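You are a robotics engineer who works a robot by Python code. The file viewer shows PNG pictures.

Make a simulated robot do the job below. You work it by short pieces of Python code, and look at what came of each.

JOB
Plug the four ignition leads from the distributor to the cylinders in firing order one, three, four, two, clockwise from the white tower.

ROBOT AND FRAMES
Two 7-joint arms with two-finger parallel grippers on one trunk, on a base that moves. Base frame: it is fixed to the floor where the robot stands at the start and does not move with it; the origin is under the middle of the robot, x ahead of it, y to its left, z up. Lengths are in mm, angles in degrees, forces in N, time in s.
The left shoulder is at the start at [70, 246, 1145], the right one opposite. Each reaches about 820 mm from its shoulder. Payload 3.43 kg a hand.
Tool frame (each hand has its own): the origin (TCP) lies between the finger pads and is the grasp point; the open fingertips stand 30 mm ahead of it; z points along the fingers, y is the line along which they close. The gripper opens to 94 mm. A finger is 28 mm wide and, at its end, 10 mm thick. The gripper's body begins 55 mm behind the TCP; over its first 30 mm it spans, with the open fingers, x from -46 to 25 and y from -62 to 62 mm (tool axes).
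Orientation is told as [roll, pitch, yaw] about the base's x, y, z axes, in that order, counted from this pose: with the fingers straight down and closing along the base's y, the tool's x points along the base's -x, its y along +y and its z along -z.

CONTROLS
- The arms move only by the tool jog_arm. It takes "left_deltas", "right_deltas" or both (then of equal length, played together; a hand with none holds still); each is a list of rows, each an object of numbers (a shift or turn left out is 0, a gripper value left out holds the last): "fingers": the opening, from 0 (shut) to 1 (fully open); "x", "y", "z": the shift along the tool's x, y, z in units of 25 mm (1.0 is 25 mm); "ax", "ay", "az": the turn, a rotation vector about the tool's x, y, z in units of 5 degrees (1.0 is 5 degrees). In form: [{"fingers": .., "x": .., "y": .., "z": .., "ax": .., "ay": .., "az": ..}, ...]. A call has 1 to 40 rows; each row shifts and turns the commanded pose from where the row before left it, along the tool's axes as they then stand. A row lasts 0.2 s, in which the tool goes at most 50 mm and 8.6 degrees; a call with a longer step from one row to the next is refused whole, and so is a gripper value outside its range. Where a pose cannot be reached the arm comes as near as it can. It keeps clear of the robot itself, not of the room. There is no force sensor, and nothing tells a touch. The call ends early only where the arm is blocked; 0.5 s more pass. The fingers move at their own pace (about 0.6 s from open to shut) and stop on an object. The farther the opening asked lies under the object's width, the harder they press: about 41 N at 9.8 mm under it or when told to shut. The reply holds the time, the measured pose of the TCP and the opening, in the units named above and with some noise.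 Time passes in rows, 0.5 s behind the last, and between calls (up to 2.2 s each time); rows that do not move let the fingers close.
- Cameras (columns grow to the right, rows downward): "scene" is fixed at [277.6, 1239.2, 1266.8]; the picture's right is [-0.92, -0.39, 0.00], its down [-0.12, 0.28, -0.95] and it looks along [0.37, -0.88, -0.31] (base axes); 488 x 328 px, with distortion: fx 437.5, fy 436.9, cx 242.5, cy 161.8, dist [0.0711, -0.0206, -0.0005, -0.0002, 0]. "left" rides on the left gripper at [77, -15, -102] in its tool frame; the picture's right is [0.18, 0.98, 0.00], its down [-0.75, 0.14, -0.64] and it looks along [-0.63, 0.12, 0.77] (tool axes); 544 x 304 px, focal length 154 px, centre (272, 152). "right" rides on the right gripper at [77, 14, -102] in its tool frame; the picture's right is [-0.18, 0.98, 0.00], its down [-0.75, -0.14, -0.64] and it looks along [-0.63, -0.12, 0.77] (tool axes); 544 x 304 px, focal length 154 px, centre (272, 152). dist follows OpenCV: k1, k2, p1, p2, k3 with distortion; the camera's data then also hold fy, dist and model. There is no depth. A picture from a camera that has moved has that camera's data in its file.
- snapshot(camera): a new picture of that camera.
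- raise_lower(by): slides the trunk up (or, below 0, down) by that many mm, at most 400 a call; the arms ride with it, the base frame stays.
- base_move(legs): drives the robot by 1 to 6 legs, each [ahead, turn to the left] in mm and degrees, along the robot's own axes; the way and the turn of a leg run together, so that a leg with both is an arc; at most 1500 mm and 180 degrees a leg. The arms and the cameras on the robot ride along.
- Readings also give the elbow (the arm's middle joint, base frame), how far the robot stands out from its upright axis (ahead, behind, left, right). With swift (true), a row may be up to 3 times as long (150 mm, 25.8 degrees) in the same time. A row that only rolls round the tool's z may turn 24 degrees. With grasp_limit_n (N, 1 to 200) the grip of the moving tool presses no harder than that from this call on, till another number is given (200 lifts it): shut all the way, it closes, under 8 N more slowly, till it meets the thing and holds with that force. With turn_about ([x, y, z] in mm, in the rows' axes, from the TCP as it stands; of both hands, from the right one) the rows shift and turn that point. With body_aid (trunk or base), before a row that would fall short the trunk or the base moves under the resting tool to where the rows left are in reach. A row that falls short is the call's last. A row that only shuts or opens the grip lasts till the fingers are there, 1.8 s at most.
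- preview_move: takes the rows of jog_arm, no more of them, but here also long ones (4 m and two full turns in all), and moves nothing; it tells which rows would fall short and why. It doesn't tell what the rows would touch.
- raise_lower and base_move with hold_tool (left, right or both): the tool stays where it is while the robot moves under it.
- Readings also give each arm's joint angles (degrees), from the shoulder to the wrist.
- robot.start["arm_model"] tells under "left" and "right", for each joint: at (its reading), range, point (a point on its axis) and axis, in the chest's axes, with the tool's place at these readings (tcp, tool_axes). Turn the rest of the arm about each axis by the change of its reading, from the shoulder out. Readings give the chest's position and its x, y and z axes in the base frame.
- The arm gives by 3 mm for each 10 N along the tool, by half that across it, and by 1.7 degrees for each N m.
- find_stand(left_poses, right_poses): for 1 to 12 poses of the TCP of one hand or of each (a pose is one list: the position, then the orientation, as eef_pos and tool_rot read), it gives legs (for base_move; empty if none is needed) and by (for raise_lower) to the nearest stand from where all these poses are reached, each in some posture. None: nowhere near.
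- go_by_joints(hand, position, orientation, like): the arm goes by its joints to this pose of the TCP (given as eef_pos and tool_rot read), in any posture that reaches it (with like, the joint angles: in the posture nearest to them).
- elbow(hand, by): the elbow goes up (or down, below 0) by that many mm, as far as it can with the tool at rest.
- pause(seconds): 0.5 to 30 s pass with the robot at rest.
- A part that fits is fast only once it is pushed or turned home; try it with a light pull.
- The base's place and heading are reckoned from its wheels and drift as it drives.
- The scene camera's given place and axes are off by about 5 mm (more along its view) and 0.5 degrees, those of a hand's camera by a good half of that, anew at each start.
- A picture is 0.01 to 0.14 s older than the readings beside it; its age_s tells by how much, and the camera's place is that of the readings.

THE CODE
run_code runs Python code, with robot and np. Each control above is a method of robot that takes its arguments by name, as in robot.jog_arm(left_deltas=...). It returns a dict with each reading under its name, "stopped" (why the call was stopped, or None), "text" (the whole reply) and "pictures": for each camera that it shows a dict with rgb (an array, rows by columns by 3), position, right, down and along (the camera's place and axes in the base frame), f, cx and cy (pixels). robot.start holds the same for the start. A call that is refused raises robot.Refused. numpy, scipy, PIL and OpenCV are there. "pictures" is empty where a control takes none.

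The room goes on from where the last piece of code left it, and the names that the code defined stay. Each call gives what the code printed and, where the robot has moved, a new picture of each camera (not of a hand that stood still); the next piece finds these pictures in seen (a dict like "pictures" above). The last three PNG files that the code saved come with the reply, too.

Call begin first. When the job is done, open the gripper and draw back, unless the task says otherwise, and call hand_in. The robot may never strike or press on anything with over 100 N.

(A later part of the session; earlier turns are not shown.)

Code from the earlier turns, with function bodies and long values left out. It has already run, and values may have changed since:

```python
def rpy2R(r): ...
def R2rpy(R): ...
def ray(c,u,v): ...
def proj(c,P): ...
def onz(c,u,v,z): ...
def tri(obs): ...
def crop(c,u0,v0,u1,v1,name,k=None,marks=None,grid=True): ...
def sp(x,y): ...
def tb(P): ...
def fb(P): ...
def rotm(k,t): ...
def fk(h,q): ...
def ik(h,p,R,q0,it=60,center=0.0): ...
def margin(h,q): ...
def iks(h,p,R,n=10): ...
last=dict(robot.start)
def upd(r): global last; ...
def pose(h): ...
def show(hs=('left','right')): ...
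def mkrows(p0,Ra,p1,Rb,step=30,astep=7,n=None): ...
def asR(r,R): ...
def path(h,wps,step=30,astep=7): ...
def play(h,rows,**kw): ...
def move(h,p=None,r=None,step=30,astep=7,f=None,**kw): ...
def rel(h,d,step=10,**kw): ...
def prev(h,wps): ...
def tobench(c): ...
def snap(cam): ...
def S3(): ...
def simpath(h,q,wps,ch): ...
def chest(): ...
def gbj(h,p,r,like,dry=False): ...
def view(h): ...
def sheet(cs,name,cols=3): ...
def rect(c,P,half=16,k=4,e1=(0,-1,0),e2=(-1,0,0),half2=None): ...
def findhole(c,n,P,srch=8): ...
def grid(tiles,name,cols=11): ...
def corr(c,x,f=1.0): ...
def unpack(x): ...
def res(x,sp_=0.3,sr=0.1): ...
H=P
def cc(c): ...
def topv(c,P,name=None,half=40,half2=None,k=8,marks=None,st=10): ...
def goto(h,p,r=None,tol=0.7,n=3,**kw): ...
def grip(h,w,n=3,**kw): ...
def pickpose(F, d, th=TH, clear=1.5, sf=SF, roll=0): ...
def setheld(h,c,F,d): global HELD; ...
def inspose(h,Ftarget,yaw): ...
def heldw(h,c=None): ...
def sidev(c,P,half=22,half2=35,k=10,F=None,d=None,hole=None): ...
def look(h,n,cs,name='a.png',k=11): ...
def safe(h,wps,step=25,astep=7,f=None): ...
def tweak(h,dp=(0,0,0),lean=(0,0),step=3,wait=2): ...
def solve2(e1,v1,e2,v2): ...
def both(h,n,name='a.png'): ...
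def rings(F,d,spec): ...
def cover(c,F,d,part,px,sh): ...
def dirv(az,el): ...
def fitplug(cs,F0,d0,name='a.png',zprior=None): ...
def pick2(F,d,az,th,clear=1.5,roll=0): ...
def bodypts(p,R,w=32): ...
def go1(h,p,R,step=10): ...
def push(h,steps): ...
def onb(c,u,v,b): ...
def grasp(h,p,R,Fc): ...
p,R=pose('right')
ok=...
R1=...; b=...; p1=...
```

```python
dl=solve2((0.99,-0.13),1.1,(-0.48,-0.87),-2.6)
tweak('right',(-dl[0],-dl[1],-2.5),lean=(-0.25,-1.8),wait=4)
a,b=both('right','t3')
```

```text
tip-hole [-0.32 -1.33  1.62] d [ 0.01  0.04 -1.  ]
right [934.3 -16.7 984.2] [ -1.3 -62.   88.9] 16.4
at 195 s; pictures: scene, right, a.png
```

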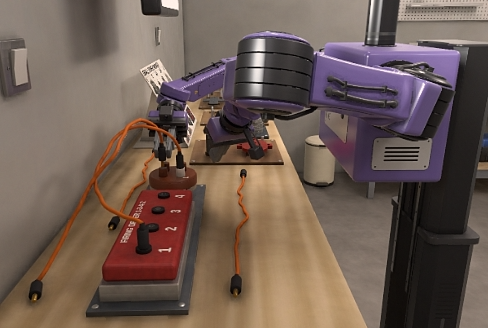

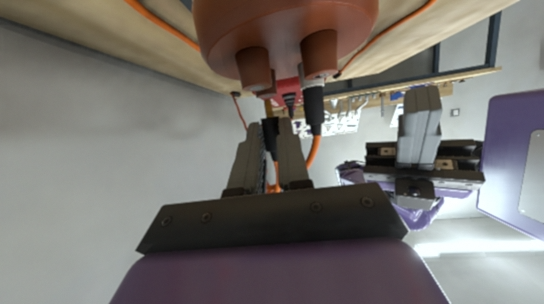

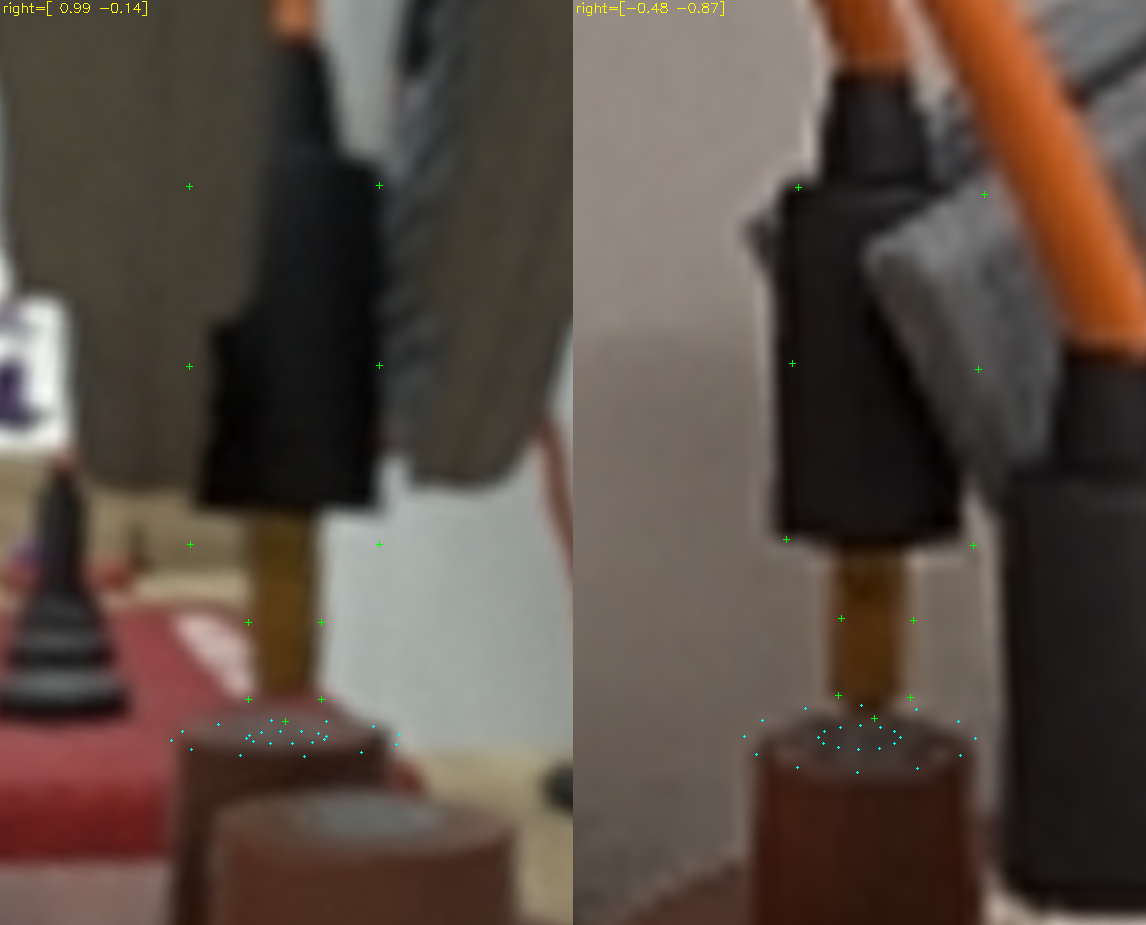

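```python
tweak('right',(-0.1,0.3,-8),step=1.5)
a,b=both('right','t3')
```

```text
tip-hole [-0.75 -0.99 -4.58] d [ 0.01  0.04 -1.  ]
right [933.8 -16.4 978. ] [ -1.4 -62.   88.9] 16.4
at 197 s; pictures: scene, right, a.png
```

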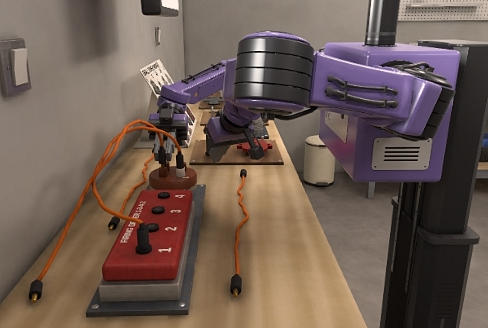

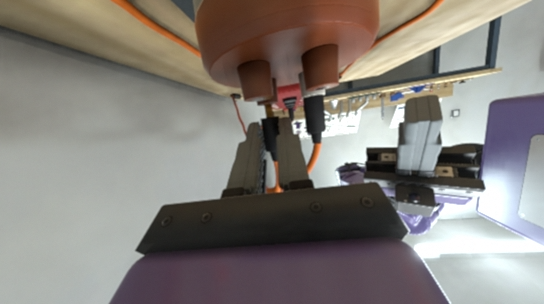

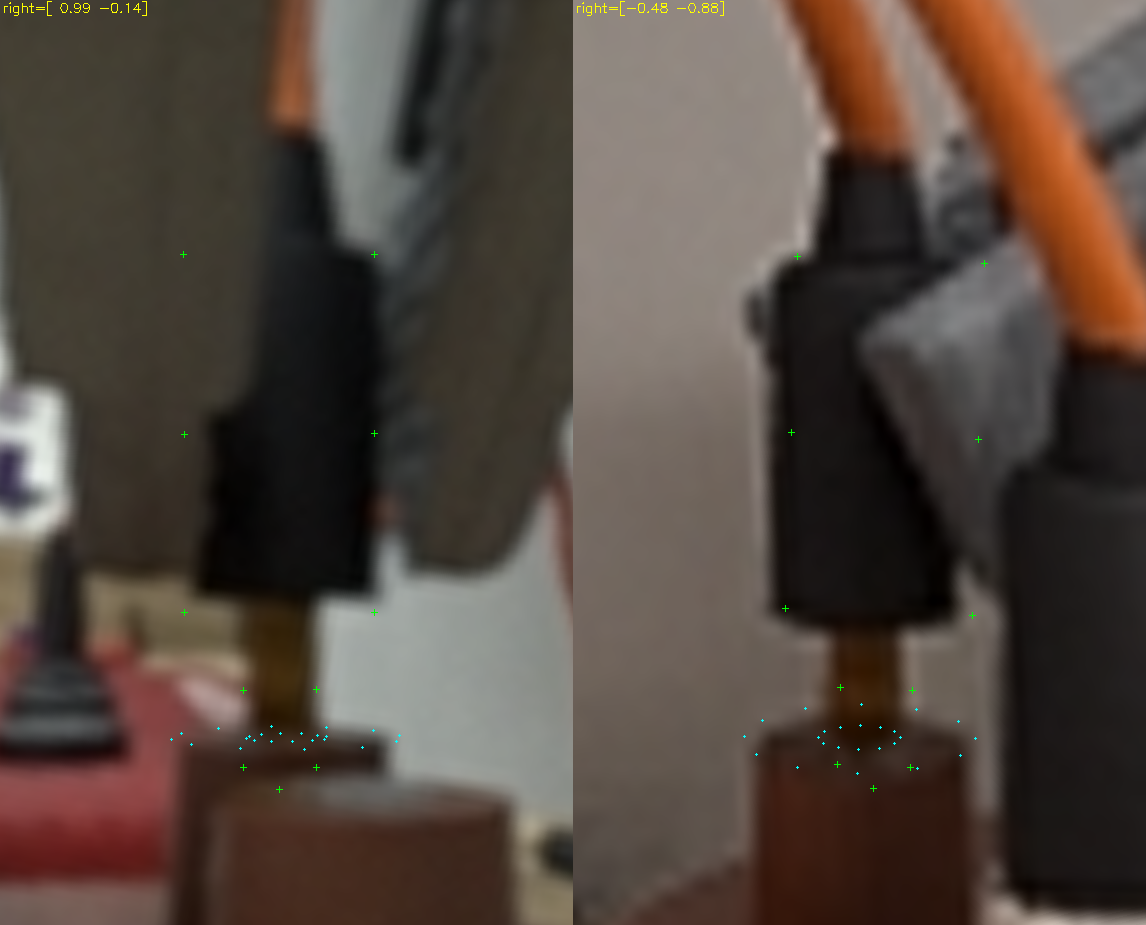

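```python
push('right',[6,6,4,2,2])
a,b=both('right','t3')
```

```text
6 [933.7 -16.  972.9] [ -1.4 -62.1  88.8]
6 [931.7 -17.3 971. ] [ -1.7 -62.5  89.1]
4 [933.2 -16.7 965.2] [ -1.6 -62.5  89. ]
2 [933.2 -16.7 964.8] [ -1.7 -62.5  89.1]
2 [933.2 -16.8 964.7] [ -1.8 -62.9  89.1]
tip-hole [ -1.13  -0.68 -17.45] d [ 0.01  0.05 -1.  ]
right [933.2 -16.8 964.7] [ -1.8 -62.9  89.1] 16.4
at 202 s; pictures: scene, right, a.png
```

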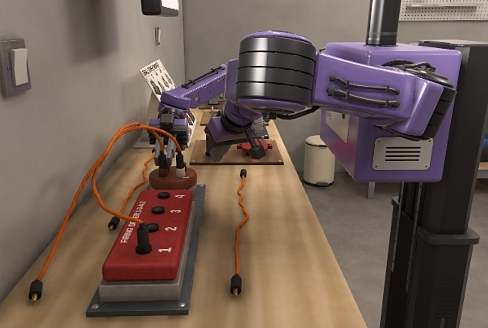

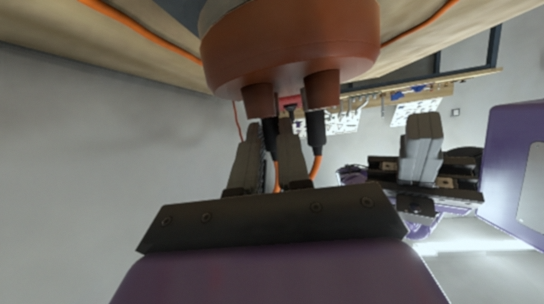

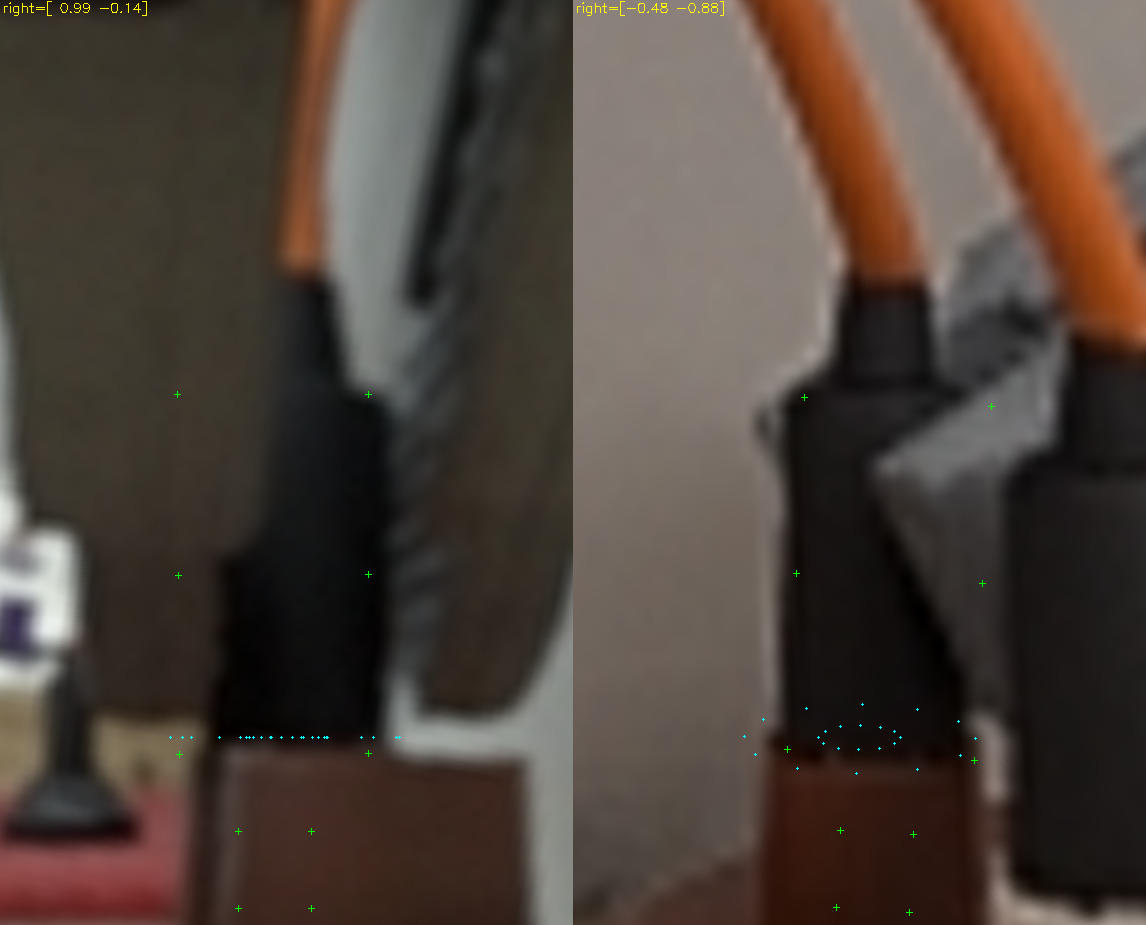

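```python
def release(h,n,un=7,back=50,w=28):
    push(h,[-(un-0.7),-2,1.3])
    grip(h,w,4)
    play(h,[dict(z=-0.4)]*int(back/10)+[{}])
    return both(h,n)
a,b=release('right','t3')
vs=[]
if safe('left',[((785,80,1020),(0,-25,-60)),((785,200,1060),(0,-10,-60)),((830,400,1080),(0,0,-60)),((960,440,1070),(0,0,-60))],f=0.35):
    robot.pause(seconds=0.5);vs.append(view('left'))
    topv(cc(vs[0]),(1070,370,859),'b.png',half=100,half2=80,k=5,st=20)
show()
```

```text
-6.3 [933.3 -16.5 964.9] [ -1.3 -62.4  88.9]
-2 [933.4 -16.4 965. ] [ -1.2 -62.1  88.8]
1.3 [933.4 -16.4 965. ] [ -1.3 -62.1  88.8]
tip-hole [ -3.27 -42.56   4.42] d [ 0.01  0.04 -1.  ]
right [931.3 -58.1 986.9] [ -1.3 -62.2  88.8] 28.6
left [ 956.6  440.  1071.3] [  0.1  -0.2 -60. ] grip 32.8 q [122, 59, 65, 84, -36, -116, 1] elb [ 638.  540. 1225.]
right [931.3 -58.4 987.3] [ -1.4 -62.2  88.9] grip 28.6 q [96, 59, 72, 100, -11, -53, -68] elb [ 655. -417. 1154.]
chest [ 413.7   61.6 1144.9] hd 0.0 t 212.7
at 213 s; pictures: scene, right, left, a.png, b.png
```

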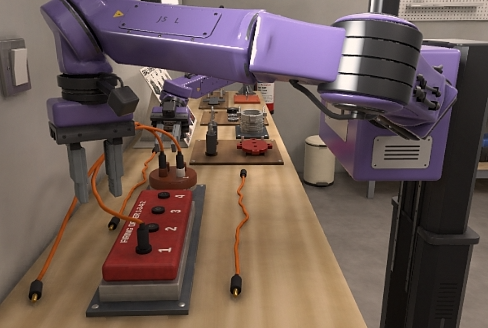

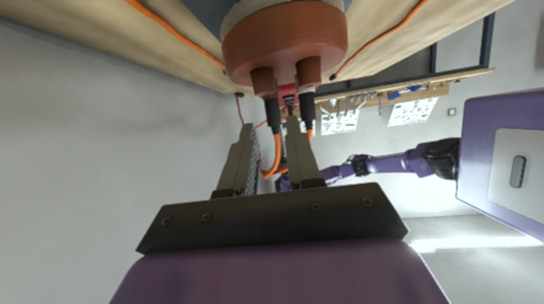

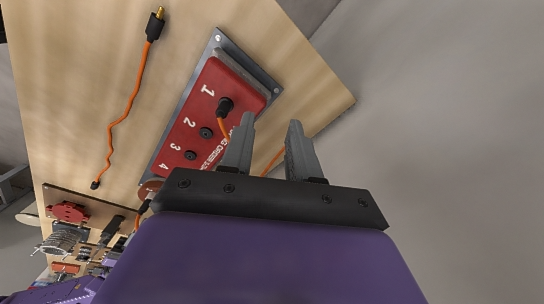

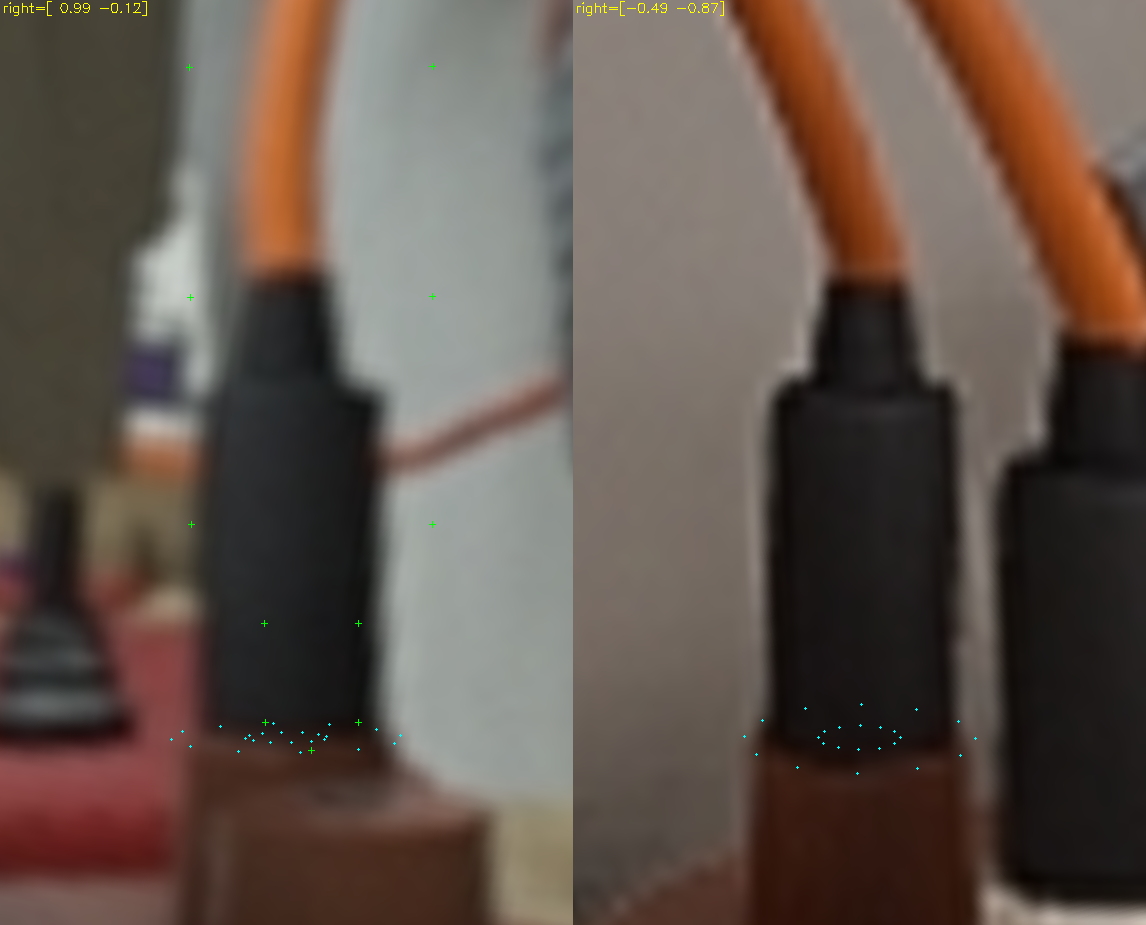

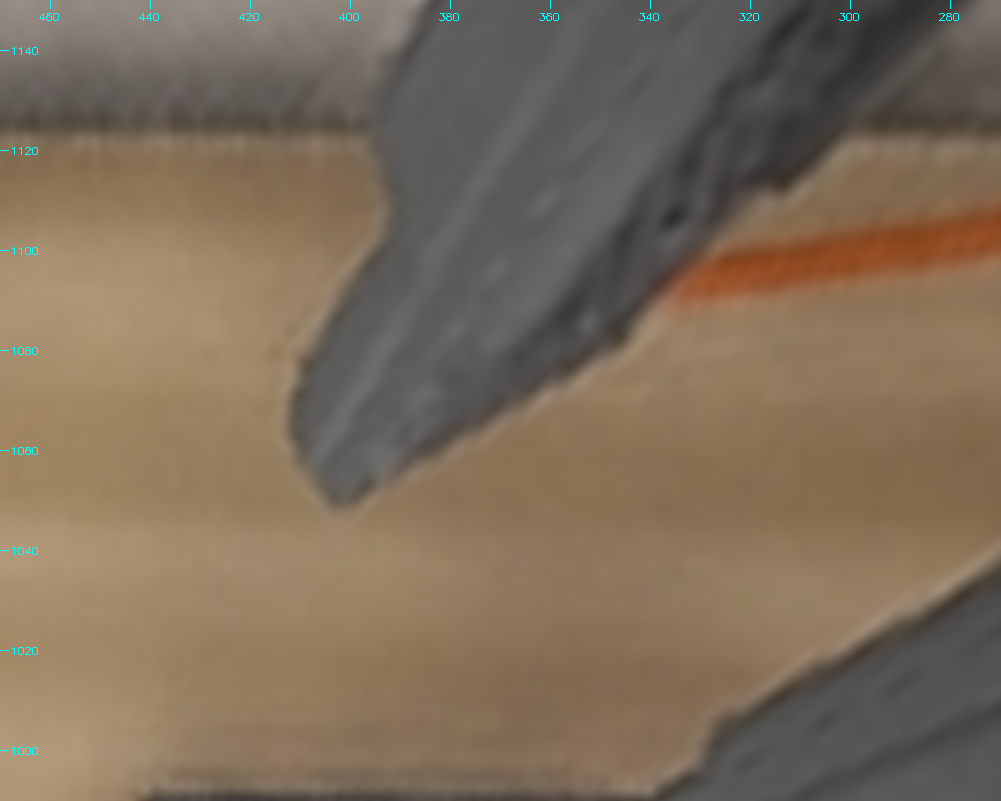

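```python
vs=[]
for p,r in [((1000,410,1030),(0,0,-90)),((1045,385,1000),(0,20,-100))]:
    if safe('left',[(np.array(p),r)],step=20):
        robot.pause(seconds=0.5);vs.append(view('left'))
show(['left'])
grid([topv(cc(c),(1080,375,859),half=60,half2=55,k=5) for c in vs],'b.png',2)
```

```text
left [1045.8  386.8 1000.3] [   0.    20.1 -100. ] grip 32.8 q [107, 36, 66, 68, -56, -109, -35] elb [ 728.  453. 1210.]
chest [ 413.8   61.4 1146. ] hd 0.0 t 216.7
at 217 s; pictures: scene, left, b.png
```

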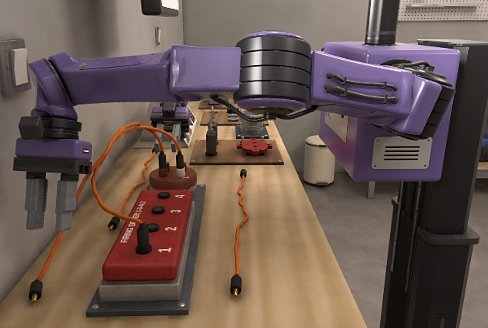

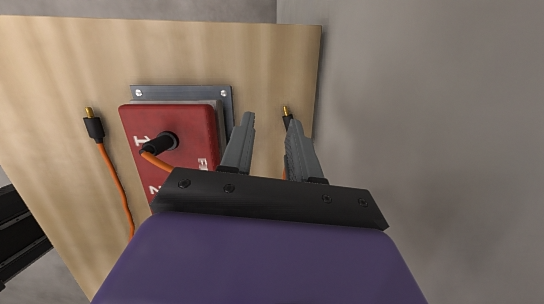

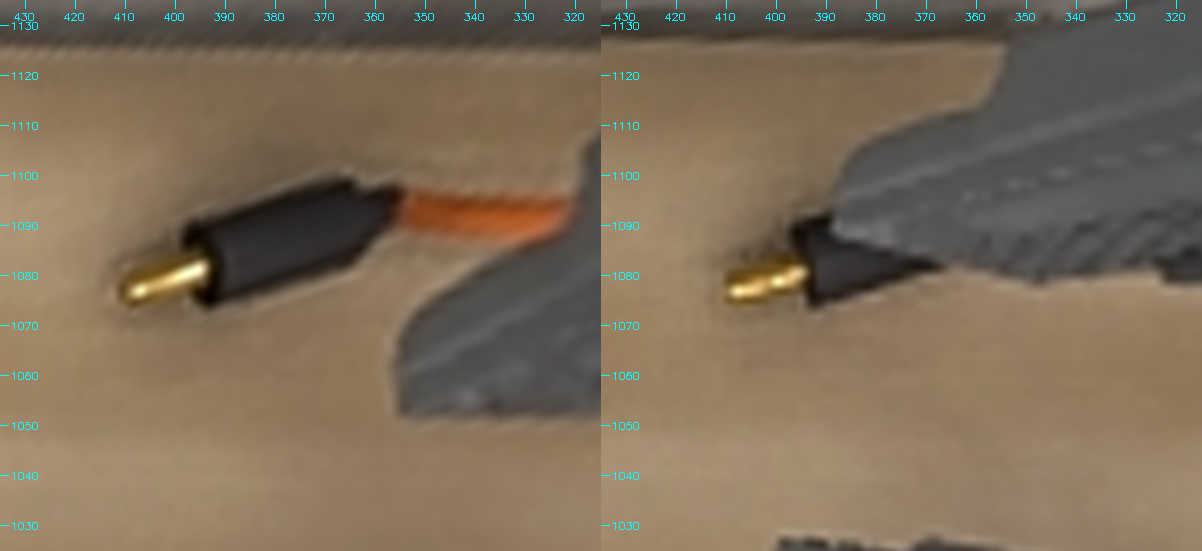

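```python
F,d=fitplug(vs[:1],(1081.5,394.5,859),dirv(107,0),zprior=859)
p,R=pick2(F,d,94,25,clear=5,roll=-10)
bp=bodypts(p,R,34);print(p,R2rpy(R),'max a',bp[:,0].max(),'min z',bp[:,2].min(),'wrist',p+R@[0,0,-190])
if safe('left',[(p+[-8,0,45],R)],step=20):
    robot.pause(seconds=0.5);a=view('left');show(['left'])
    topv(cc(a),(1085,375,859),'b.png',half=60,half2=55,k=7)
```

```text
F [1081.76  395.56  859.03] az,el [108.49   3.21] shifts [-0.04  0.08]
[1084.09  367.49  887.96] [ 11.01  24.59 -81.37] max a 1124.6943290563302 min z 850.6646720674502 wrist [1059.86  285.3  1057.54]
left [1076.6  366.   933.1] [ 10.5  24.7 -81.5] grip 32.8 q [100, 27, 62, 60, -66, -99, -20] elb [ 753.  414. 1179.]
chest [ 413.8   61.7 1143.9] hd 0.0 t 218.6
at 219 s; pictures: scene, left, a.png, b.png
```

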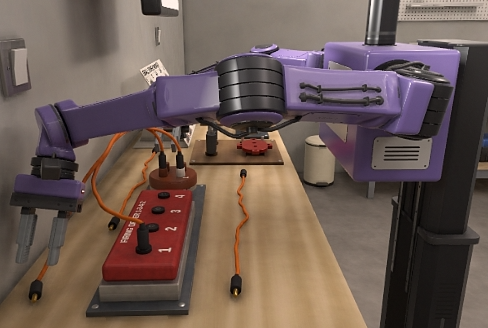

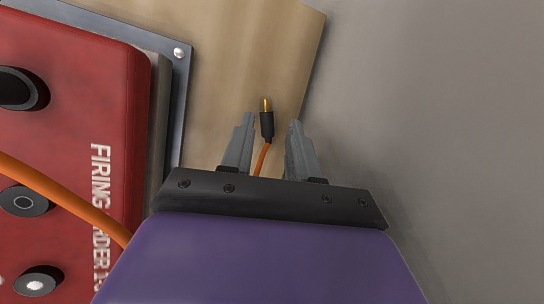

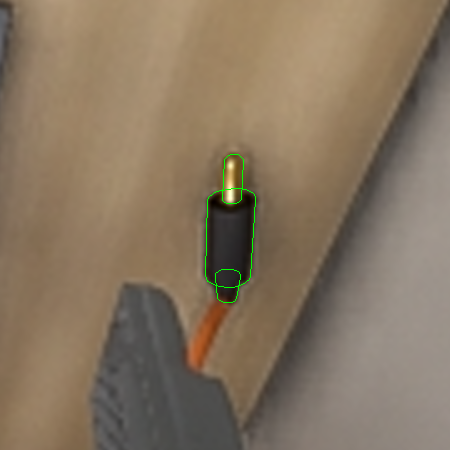

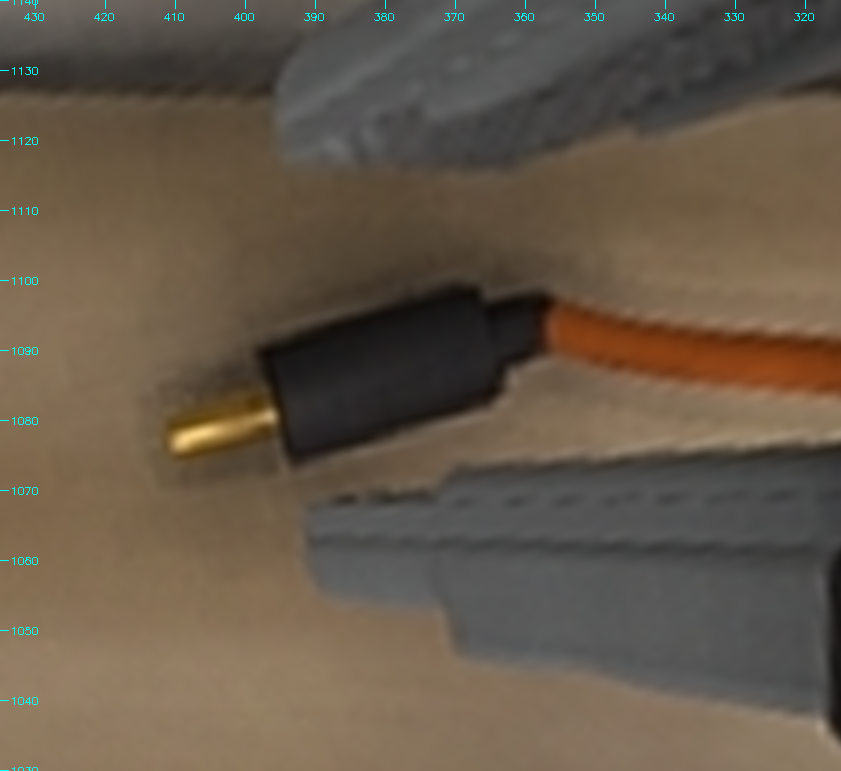

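```python
p,R=pick2((1082,395.5,859),dirv(106,0),94,25,clear=5,roll=-10)
go1('left',p+[-1.5,0,10],R);print(pose('left')[0]-p)
go1('left',p,R,4);print(pose('left')[0]-p)
grip('left',0,4);show(['left'])
if last['left_grip_width']>12:
    p2,R2=pick2((1045,390,859),dirv(88,0),88,25,clear=5,roll=0)
    pp,RR=pose('left')
    safe('left',[(pp+[-3,0,5],RR),(p2+[0,0,4],R2)],step=10,astep=4)
    go1('left',p2,R2,3)
    grip('left',30,4)
    robot.pause(seconds=0.5);a=view('left');show(['left'])
    topv(cc(a),(1045,375,859),'b.png',half=60,half2=45,k=8)
```

```text
[-2.03  0.2   9.24]
[-0.14 -0.24 -0.86]
left [1082.7  366.7  888.3] [ 11.2  24.7 -81.6] grip 15.1 q [95, 25, 62, 56, -70, -93, -22] elb [ 758.  404. 1154.]
chest [ 414.3   61.8 1142.9] hd 0.0 t 222.7
left [1045.4  361.1  888.1] [ -0.1  25.1 -91.7] grip 30.3 q [95, 28, 65, 62, -65, -103, -24] elb [ 752.  422. 1159.]
chest [ 414.9   61.9 1147.3] hd 0.0 t 226.5
at 227 s; pictures: scene, left, b.png
```

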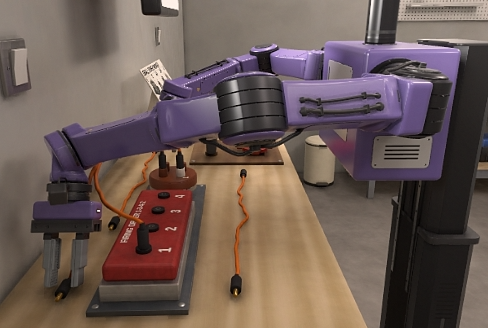

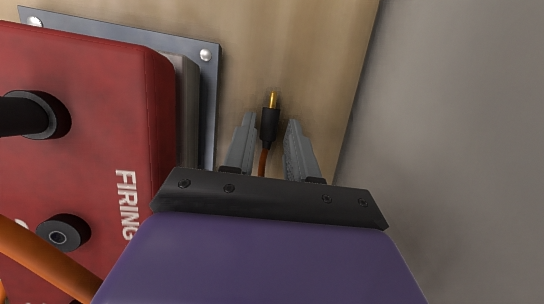

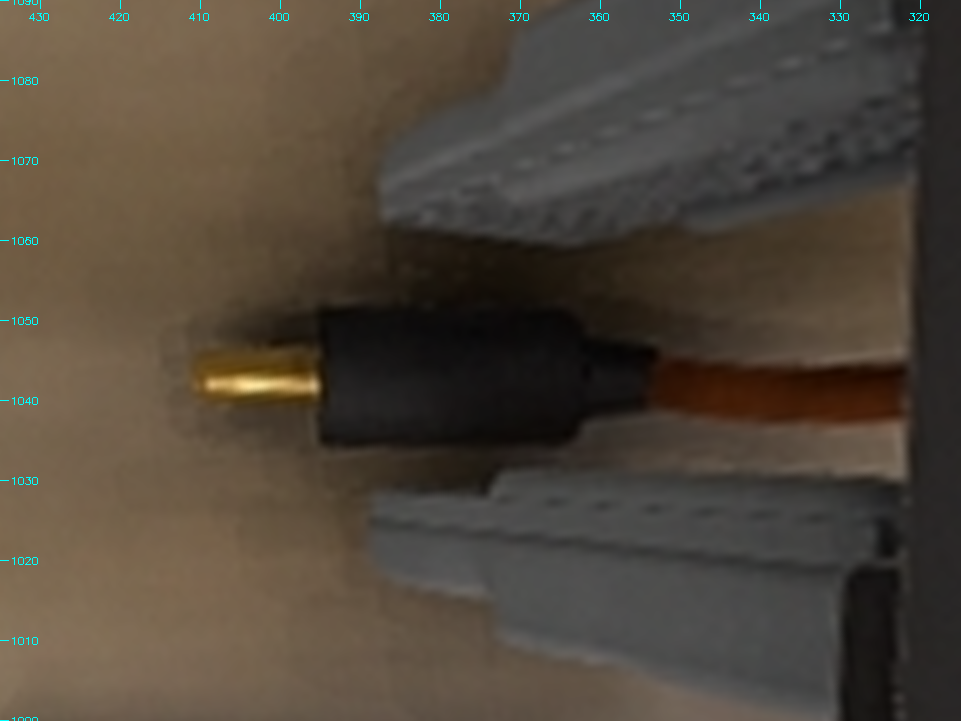

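```python
p,R=pick2((1043,395,859),dirv(90,0),90,25)
go1('left',p,R,3);print(pose('left')[0]-p)
a=view('left');grip('left',0,4);b=view('left');show(['left'])
grid([topv(cc(c),(1043,380,859),half=45,half2=35,k=7) for c in(a,b)],'a.png',2)
```

```text
[-0.57  0.66  0.09]
left [1042.5  366.9  885.2] [ -0.1  24.9 -90.2] grip 15.5 q [95, 29, 64, 62, -64, -103, -24] elb [ 753.  423. 1155.]
chest [ 414.8   61.8 1147.3] hd 0.0 t 229.4
at 229 s; pictures: scene, left, a.png
```

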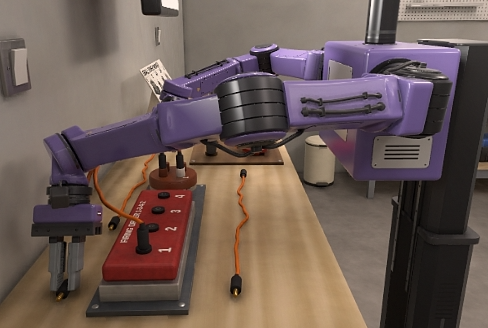

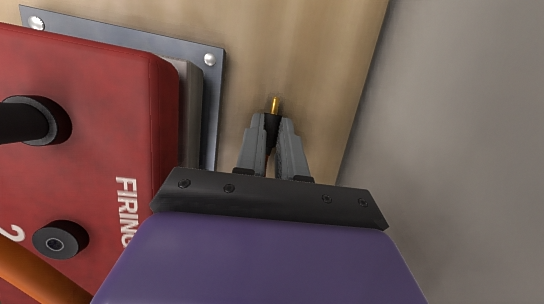

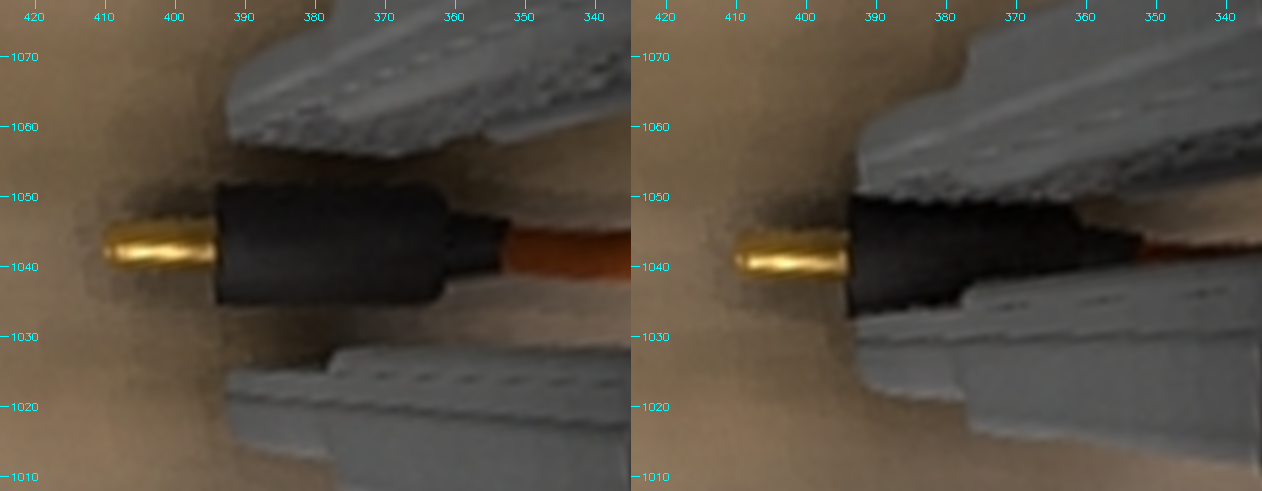

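```python
setheld('left',b,(1041.6,394,859),dirv(90,0))
p,R=pose('left')
ok=safe('left',[(p+[0,8,60],R),((1020,410,1030),(0,-5,-90)),((985,410,1080),(0,-40,-75))],step=20,astep=6)
ok=safe('right',[((900,-110,1020),(0,-50,85)),((810,-60,1040),(0,-45,60)),((800,60,1040),(0,-45,45))],f=0)
show()
a=view('right');sc=snap('scene');crop(sc,40,60,260,280,'a.png');crop(a,100,40,544,304,'b.png')
```

```text
held (array([13.56, -0.91, 35.18]), array([ 0.91, -0.  ,  0.42]))
left [ 983.9  410.6 1079.9] [  0.2 -40.2 -75. ] grip 15.5 q [105, 67, 82, 78, -21, -95, -36] elb [ 625.  561. 1178.]
right [ 801.1   58.2 1039.5] [ -0.1 -45.   45.3] grip 0.0 q [129, 40, 64, 141, -103, -51, 86] elb [ 676. -353. 1283.]
chest [ 414.8   60.2 1143.5] hd 0.0 t 236.5
at 236 s; pictures: scene, right, left, a.png, b.png
```

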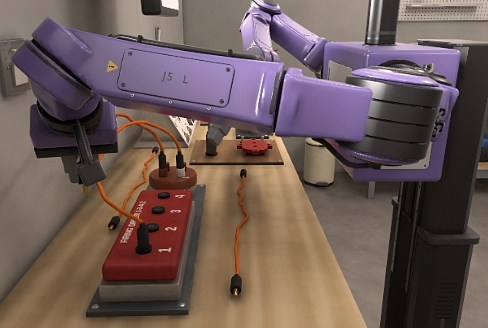

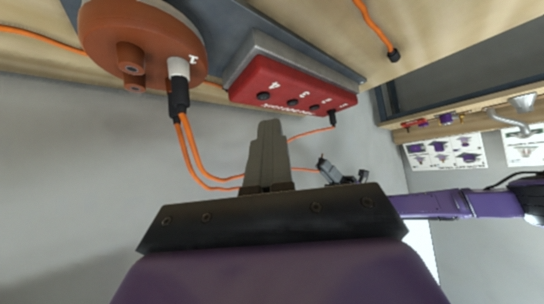

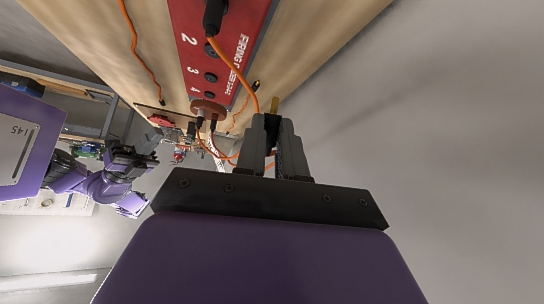

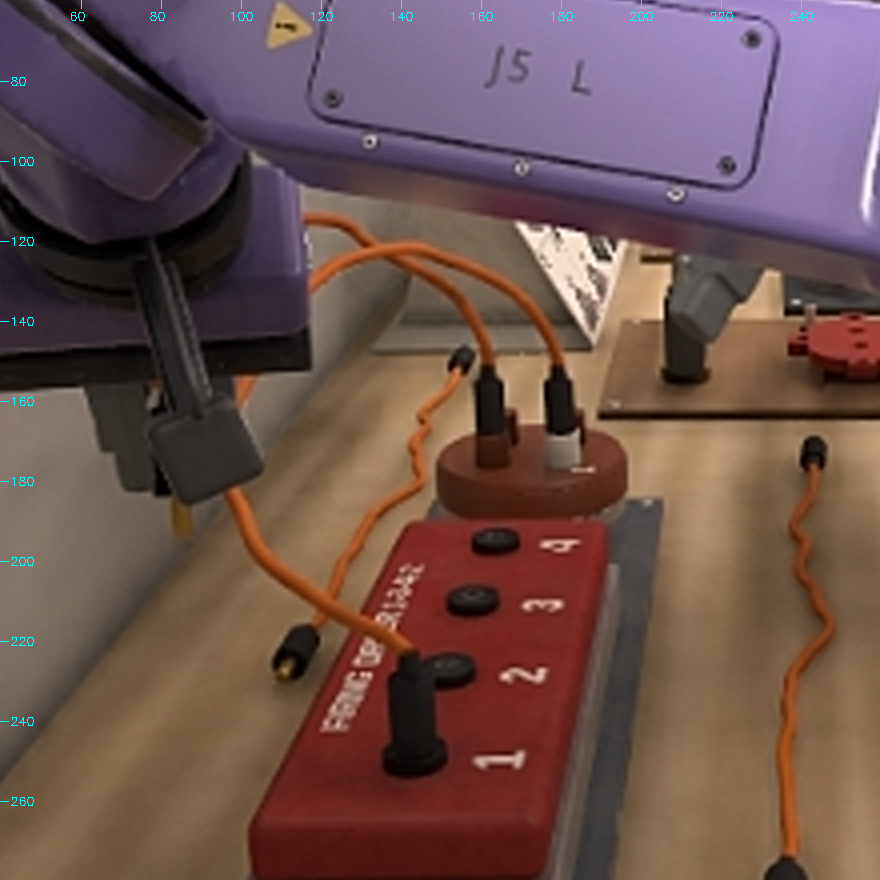

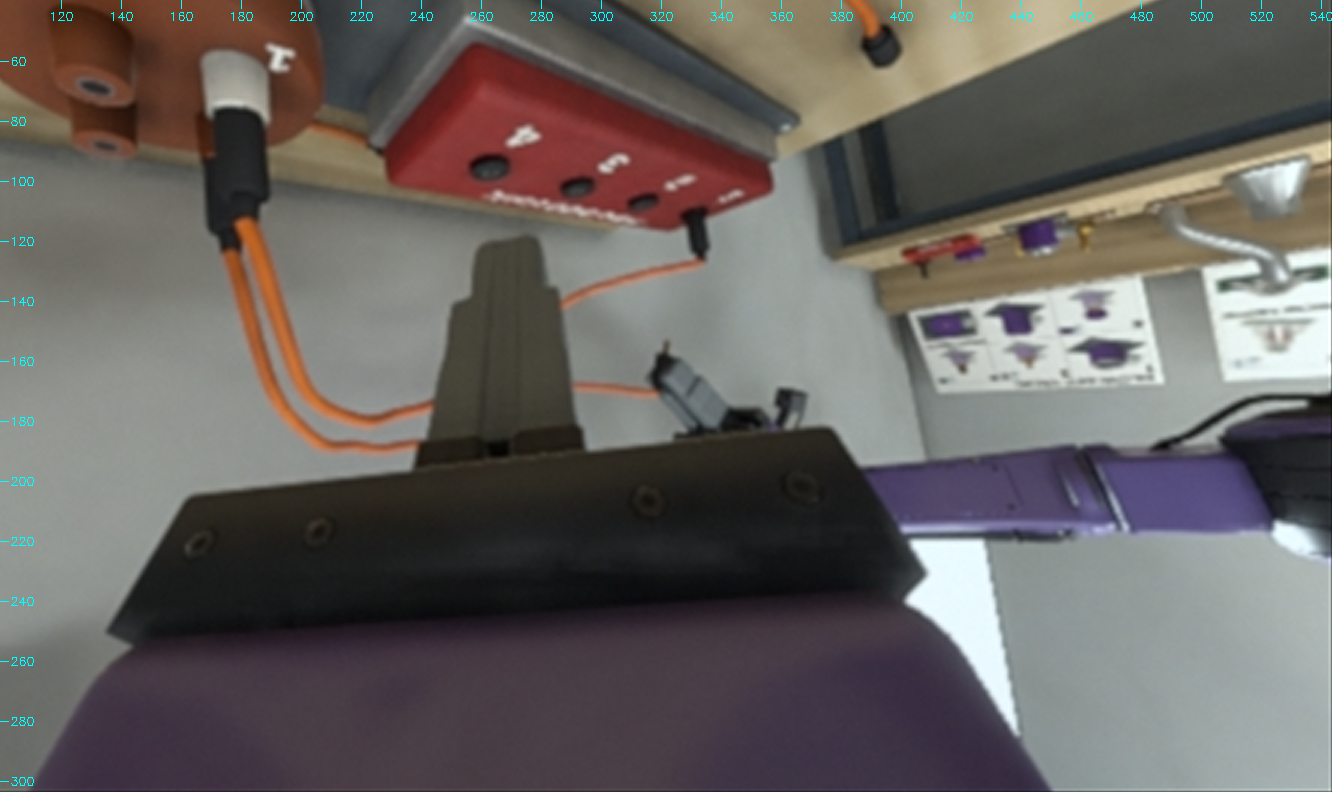

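```python
p1,R1=inspose('left',H['c3']+[0,0,45],-45)
print(p1,R2rpy(R1))
ok=safe('right',[((800,60,1010),(0,-42,80))])
ok=safe('left',[((915,370,1080),(0,-55,-55)),((890,280,1040),R1),(p1,R1)],step=20,astep=6)
if ok: ok=safe('right',[((815,190,990),(0,-42,85))])
show()
if ok:
    p1,R1=inspose('left',H['c3']+[0,0,23],-45);go1('left',p1,R1,6);robot.pause(seconds=0.5)
    a,b=both('left','c3')
```

```text
[898.12 240.92 998.26] [  0.38 -65.1  -45.33]
left [897.9 240.2 997.5] [  0.2 -65.3 -45.6] grip 15.5 q [96, 84, 71, 133, -108, -18, 19] elb [ 541.  595. 1142.]
right [815.1 188.  989.5] [  0.2 -42.1  85. ] grip 0.0 q [110, 19, 69, 111, -68, -34, 10] elb [ 752. -253. 1234.]
chest [ 414.2   60.1 1143.2] hd 0.0 t 243.5
tip-hole [ 0.75 -0.16  7.8 ] d [-0.    0.01 -1.  ]
left [898.9 240.5 977.2] [  0.7 -64.8 -45.5] 15.5
at 246 s; pictures: scene, right, left, a.png
```

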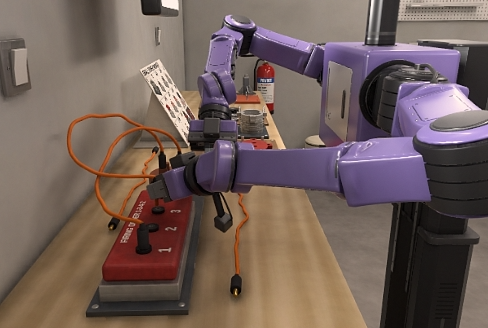

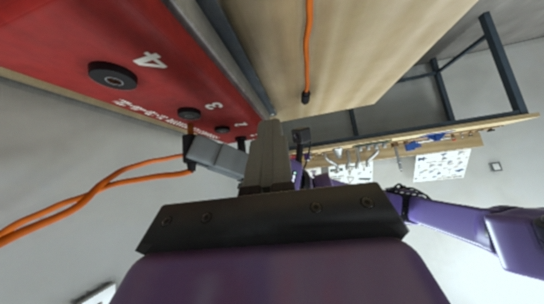

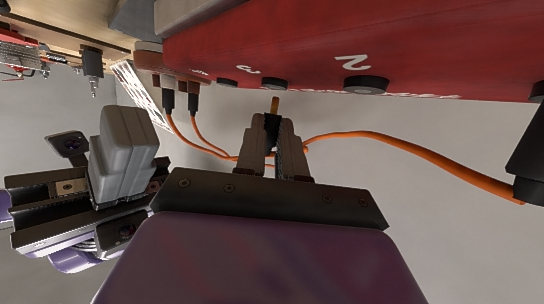

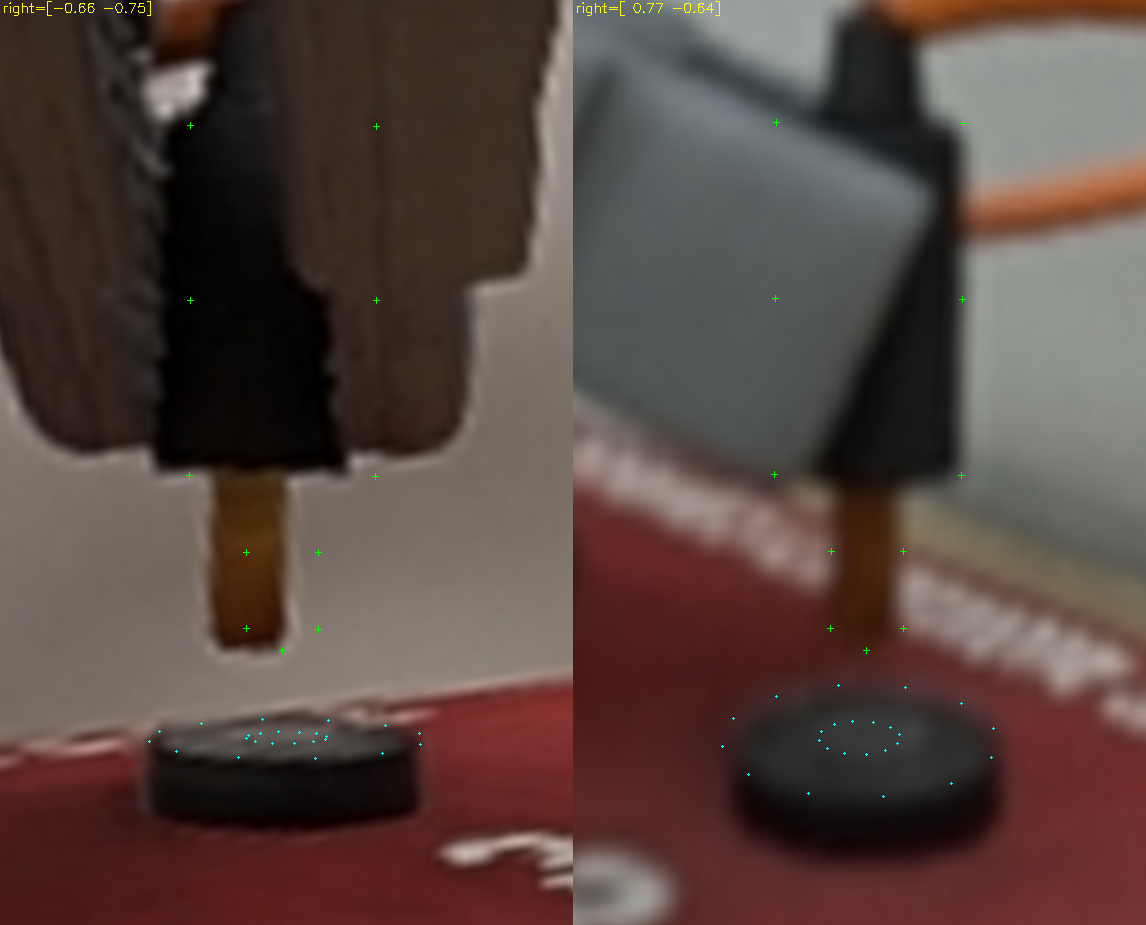

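```python
dl=solve2((-0.66,-0.75),-3.2,(0.77,-0.64),0)
tweak('left',(-dl[0],-dl[1],-5),lean=-0.9*np.array([0.77,-0.64]),wait=4)
a,b=both('left','c3')
```

```text
tip-hole [-2.57 -1.36  2.62] d [ 0.01 -0.   -1.  ]
left [895.2 239.7 971.7] [  0.7 -65.5 -45.5] 15.5
at 247 s; pictures: scene, left, a.png
```

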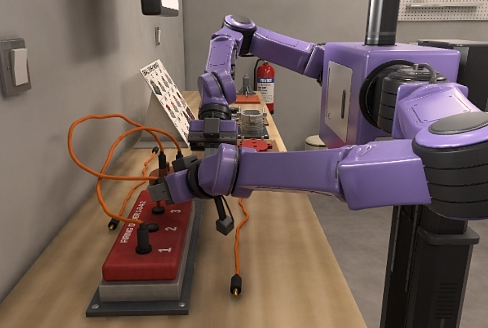

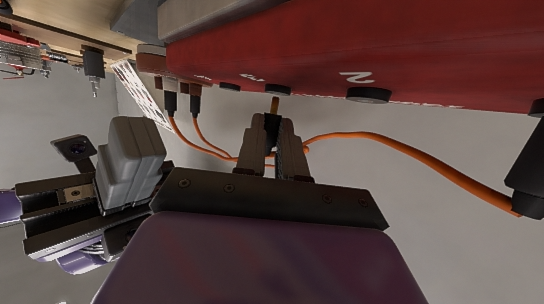

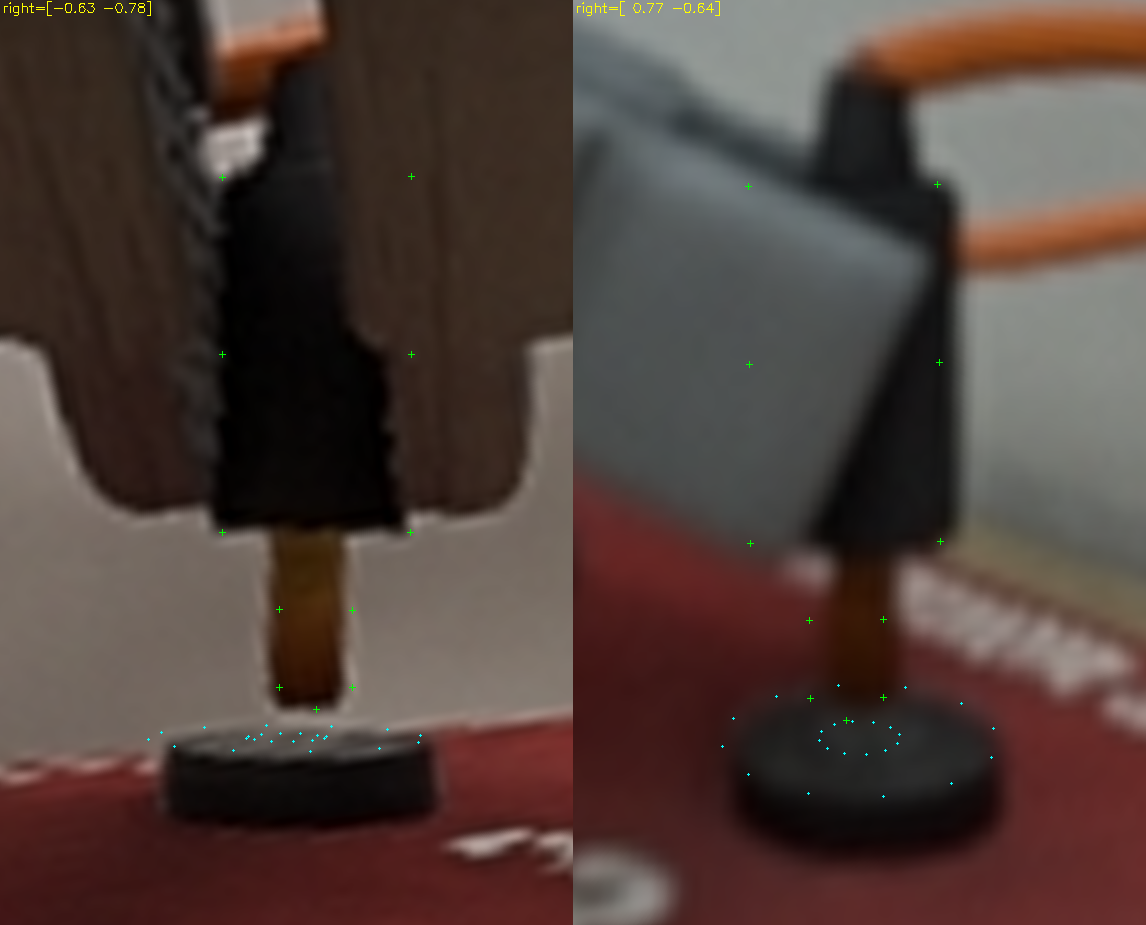

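```python
dl=solve2((-0.63,-0.78),0.5,(0.77,-0.64),-0.2)
tweak('left',(-dl[0],-dl[1],0),wait=1)
tweak('left',(0,0,-8),step=1.5)
a,b=both('left','c3')
```

```text
tip-hole [-1.45 -2.57 -4.64] d [ 0.01 -0.01 -1.  ]
left [896.1 238.6 964.3] [  0.9 -65.8 -45.7] 15.5
at 250 s; pictures: scene, left, a.png
```

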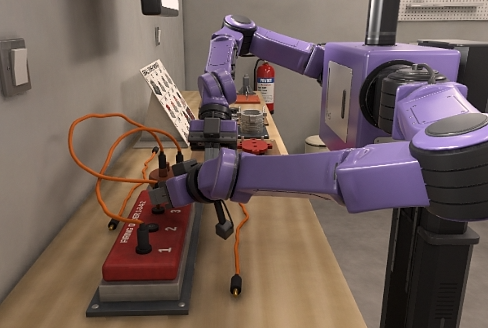

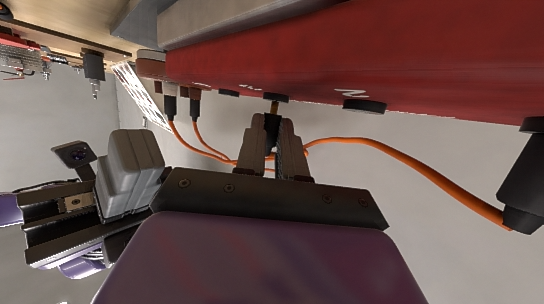

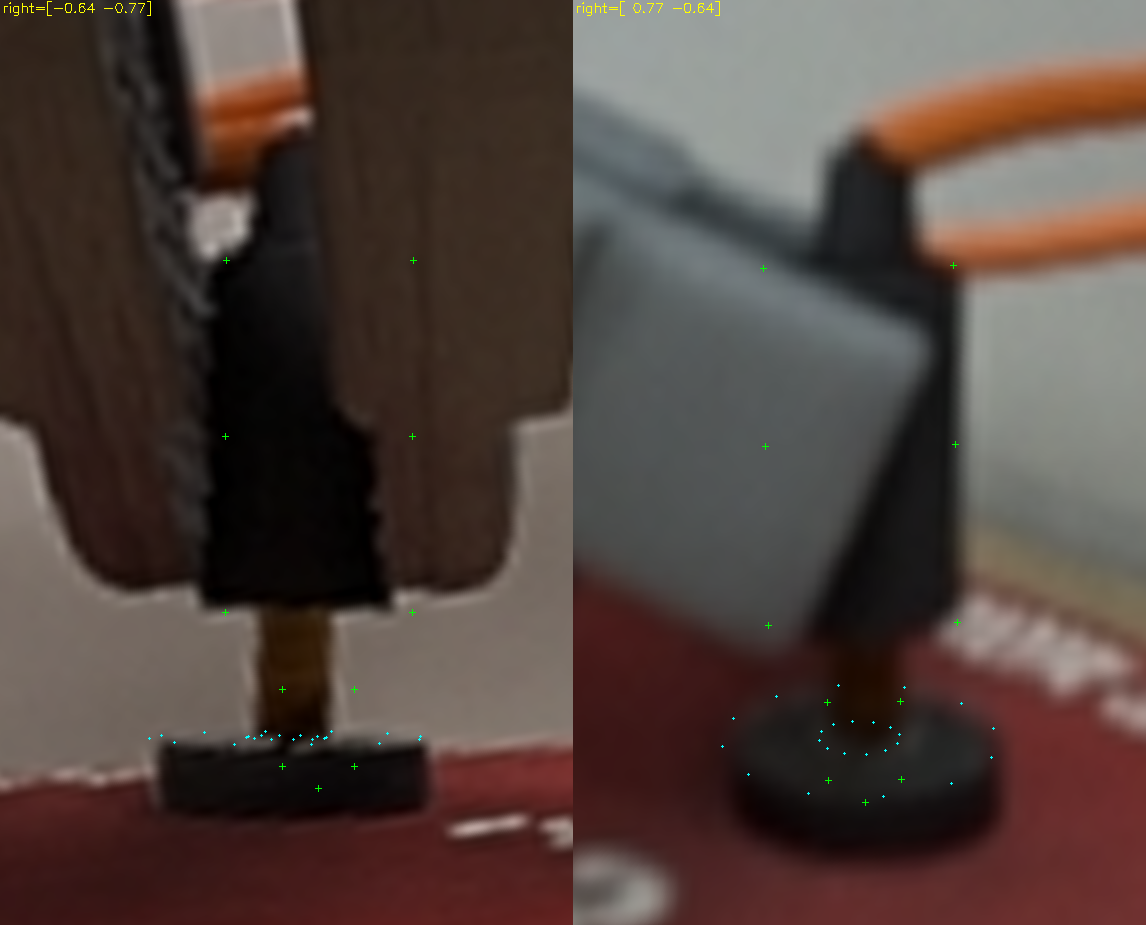

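```python
push('left',[6,6,4,2,1.5])
a,b=both('left','c3')
```

```text
6 [896.3 240.1 958.7] [  0.6 -66.2 -45.4]
6 [896.2 239.4 955.8] [  1.1 -66.8 -45.9]
4 [896.9 239.8 952.7] [  1.1 -66.8 -45.9]
2 [896.9 239.9 952.5] [  0.9 -66.9 -45.8]
1.5 [896.6 239.9 952.4] [  1.2 -67.1 -46.1]
tip-hole [ -0.26  -1.93 -15.92] d [ 0.03 -0.02 -1.  ]
left [896.6 239.9 952.4] [  1.2 -67.1 -46.1] 15.5
at 255 s; pictures: scene, left, a.png
```

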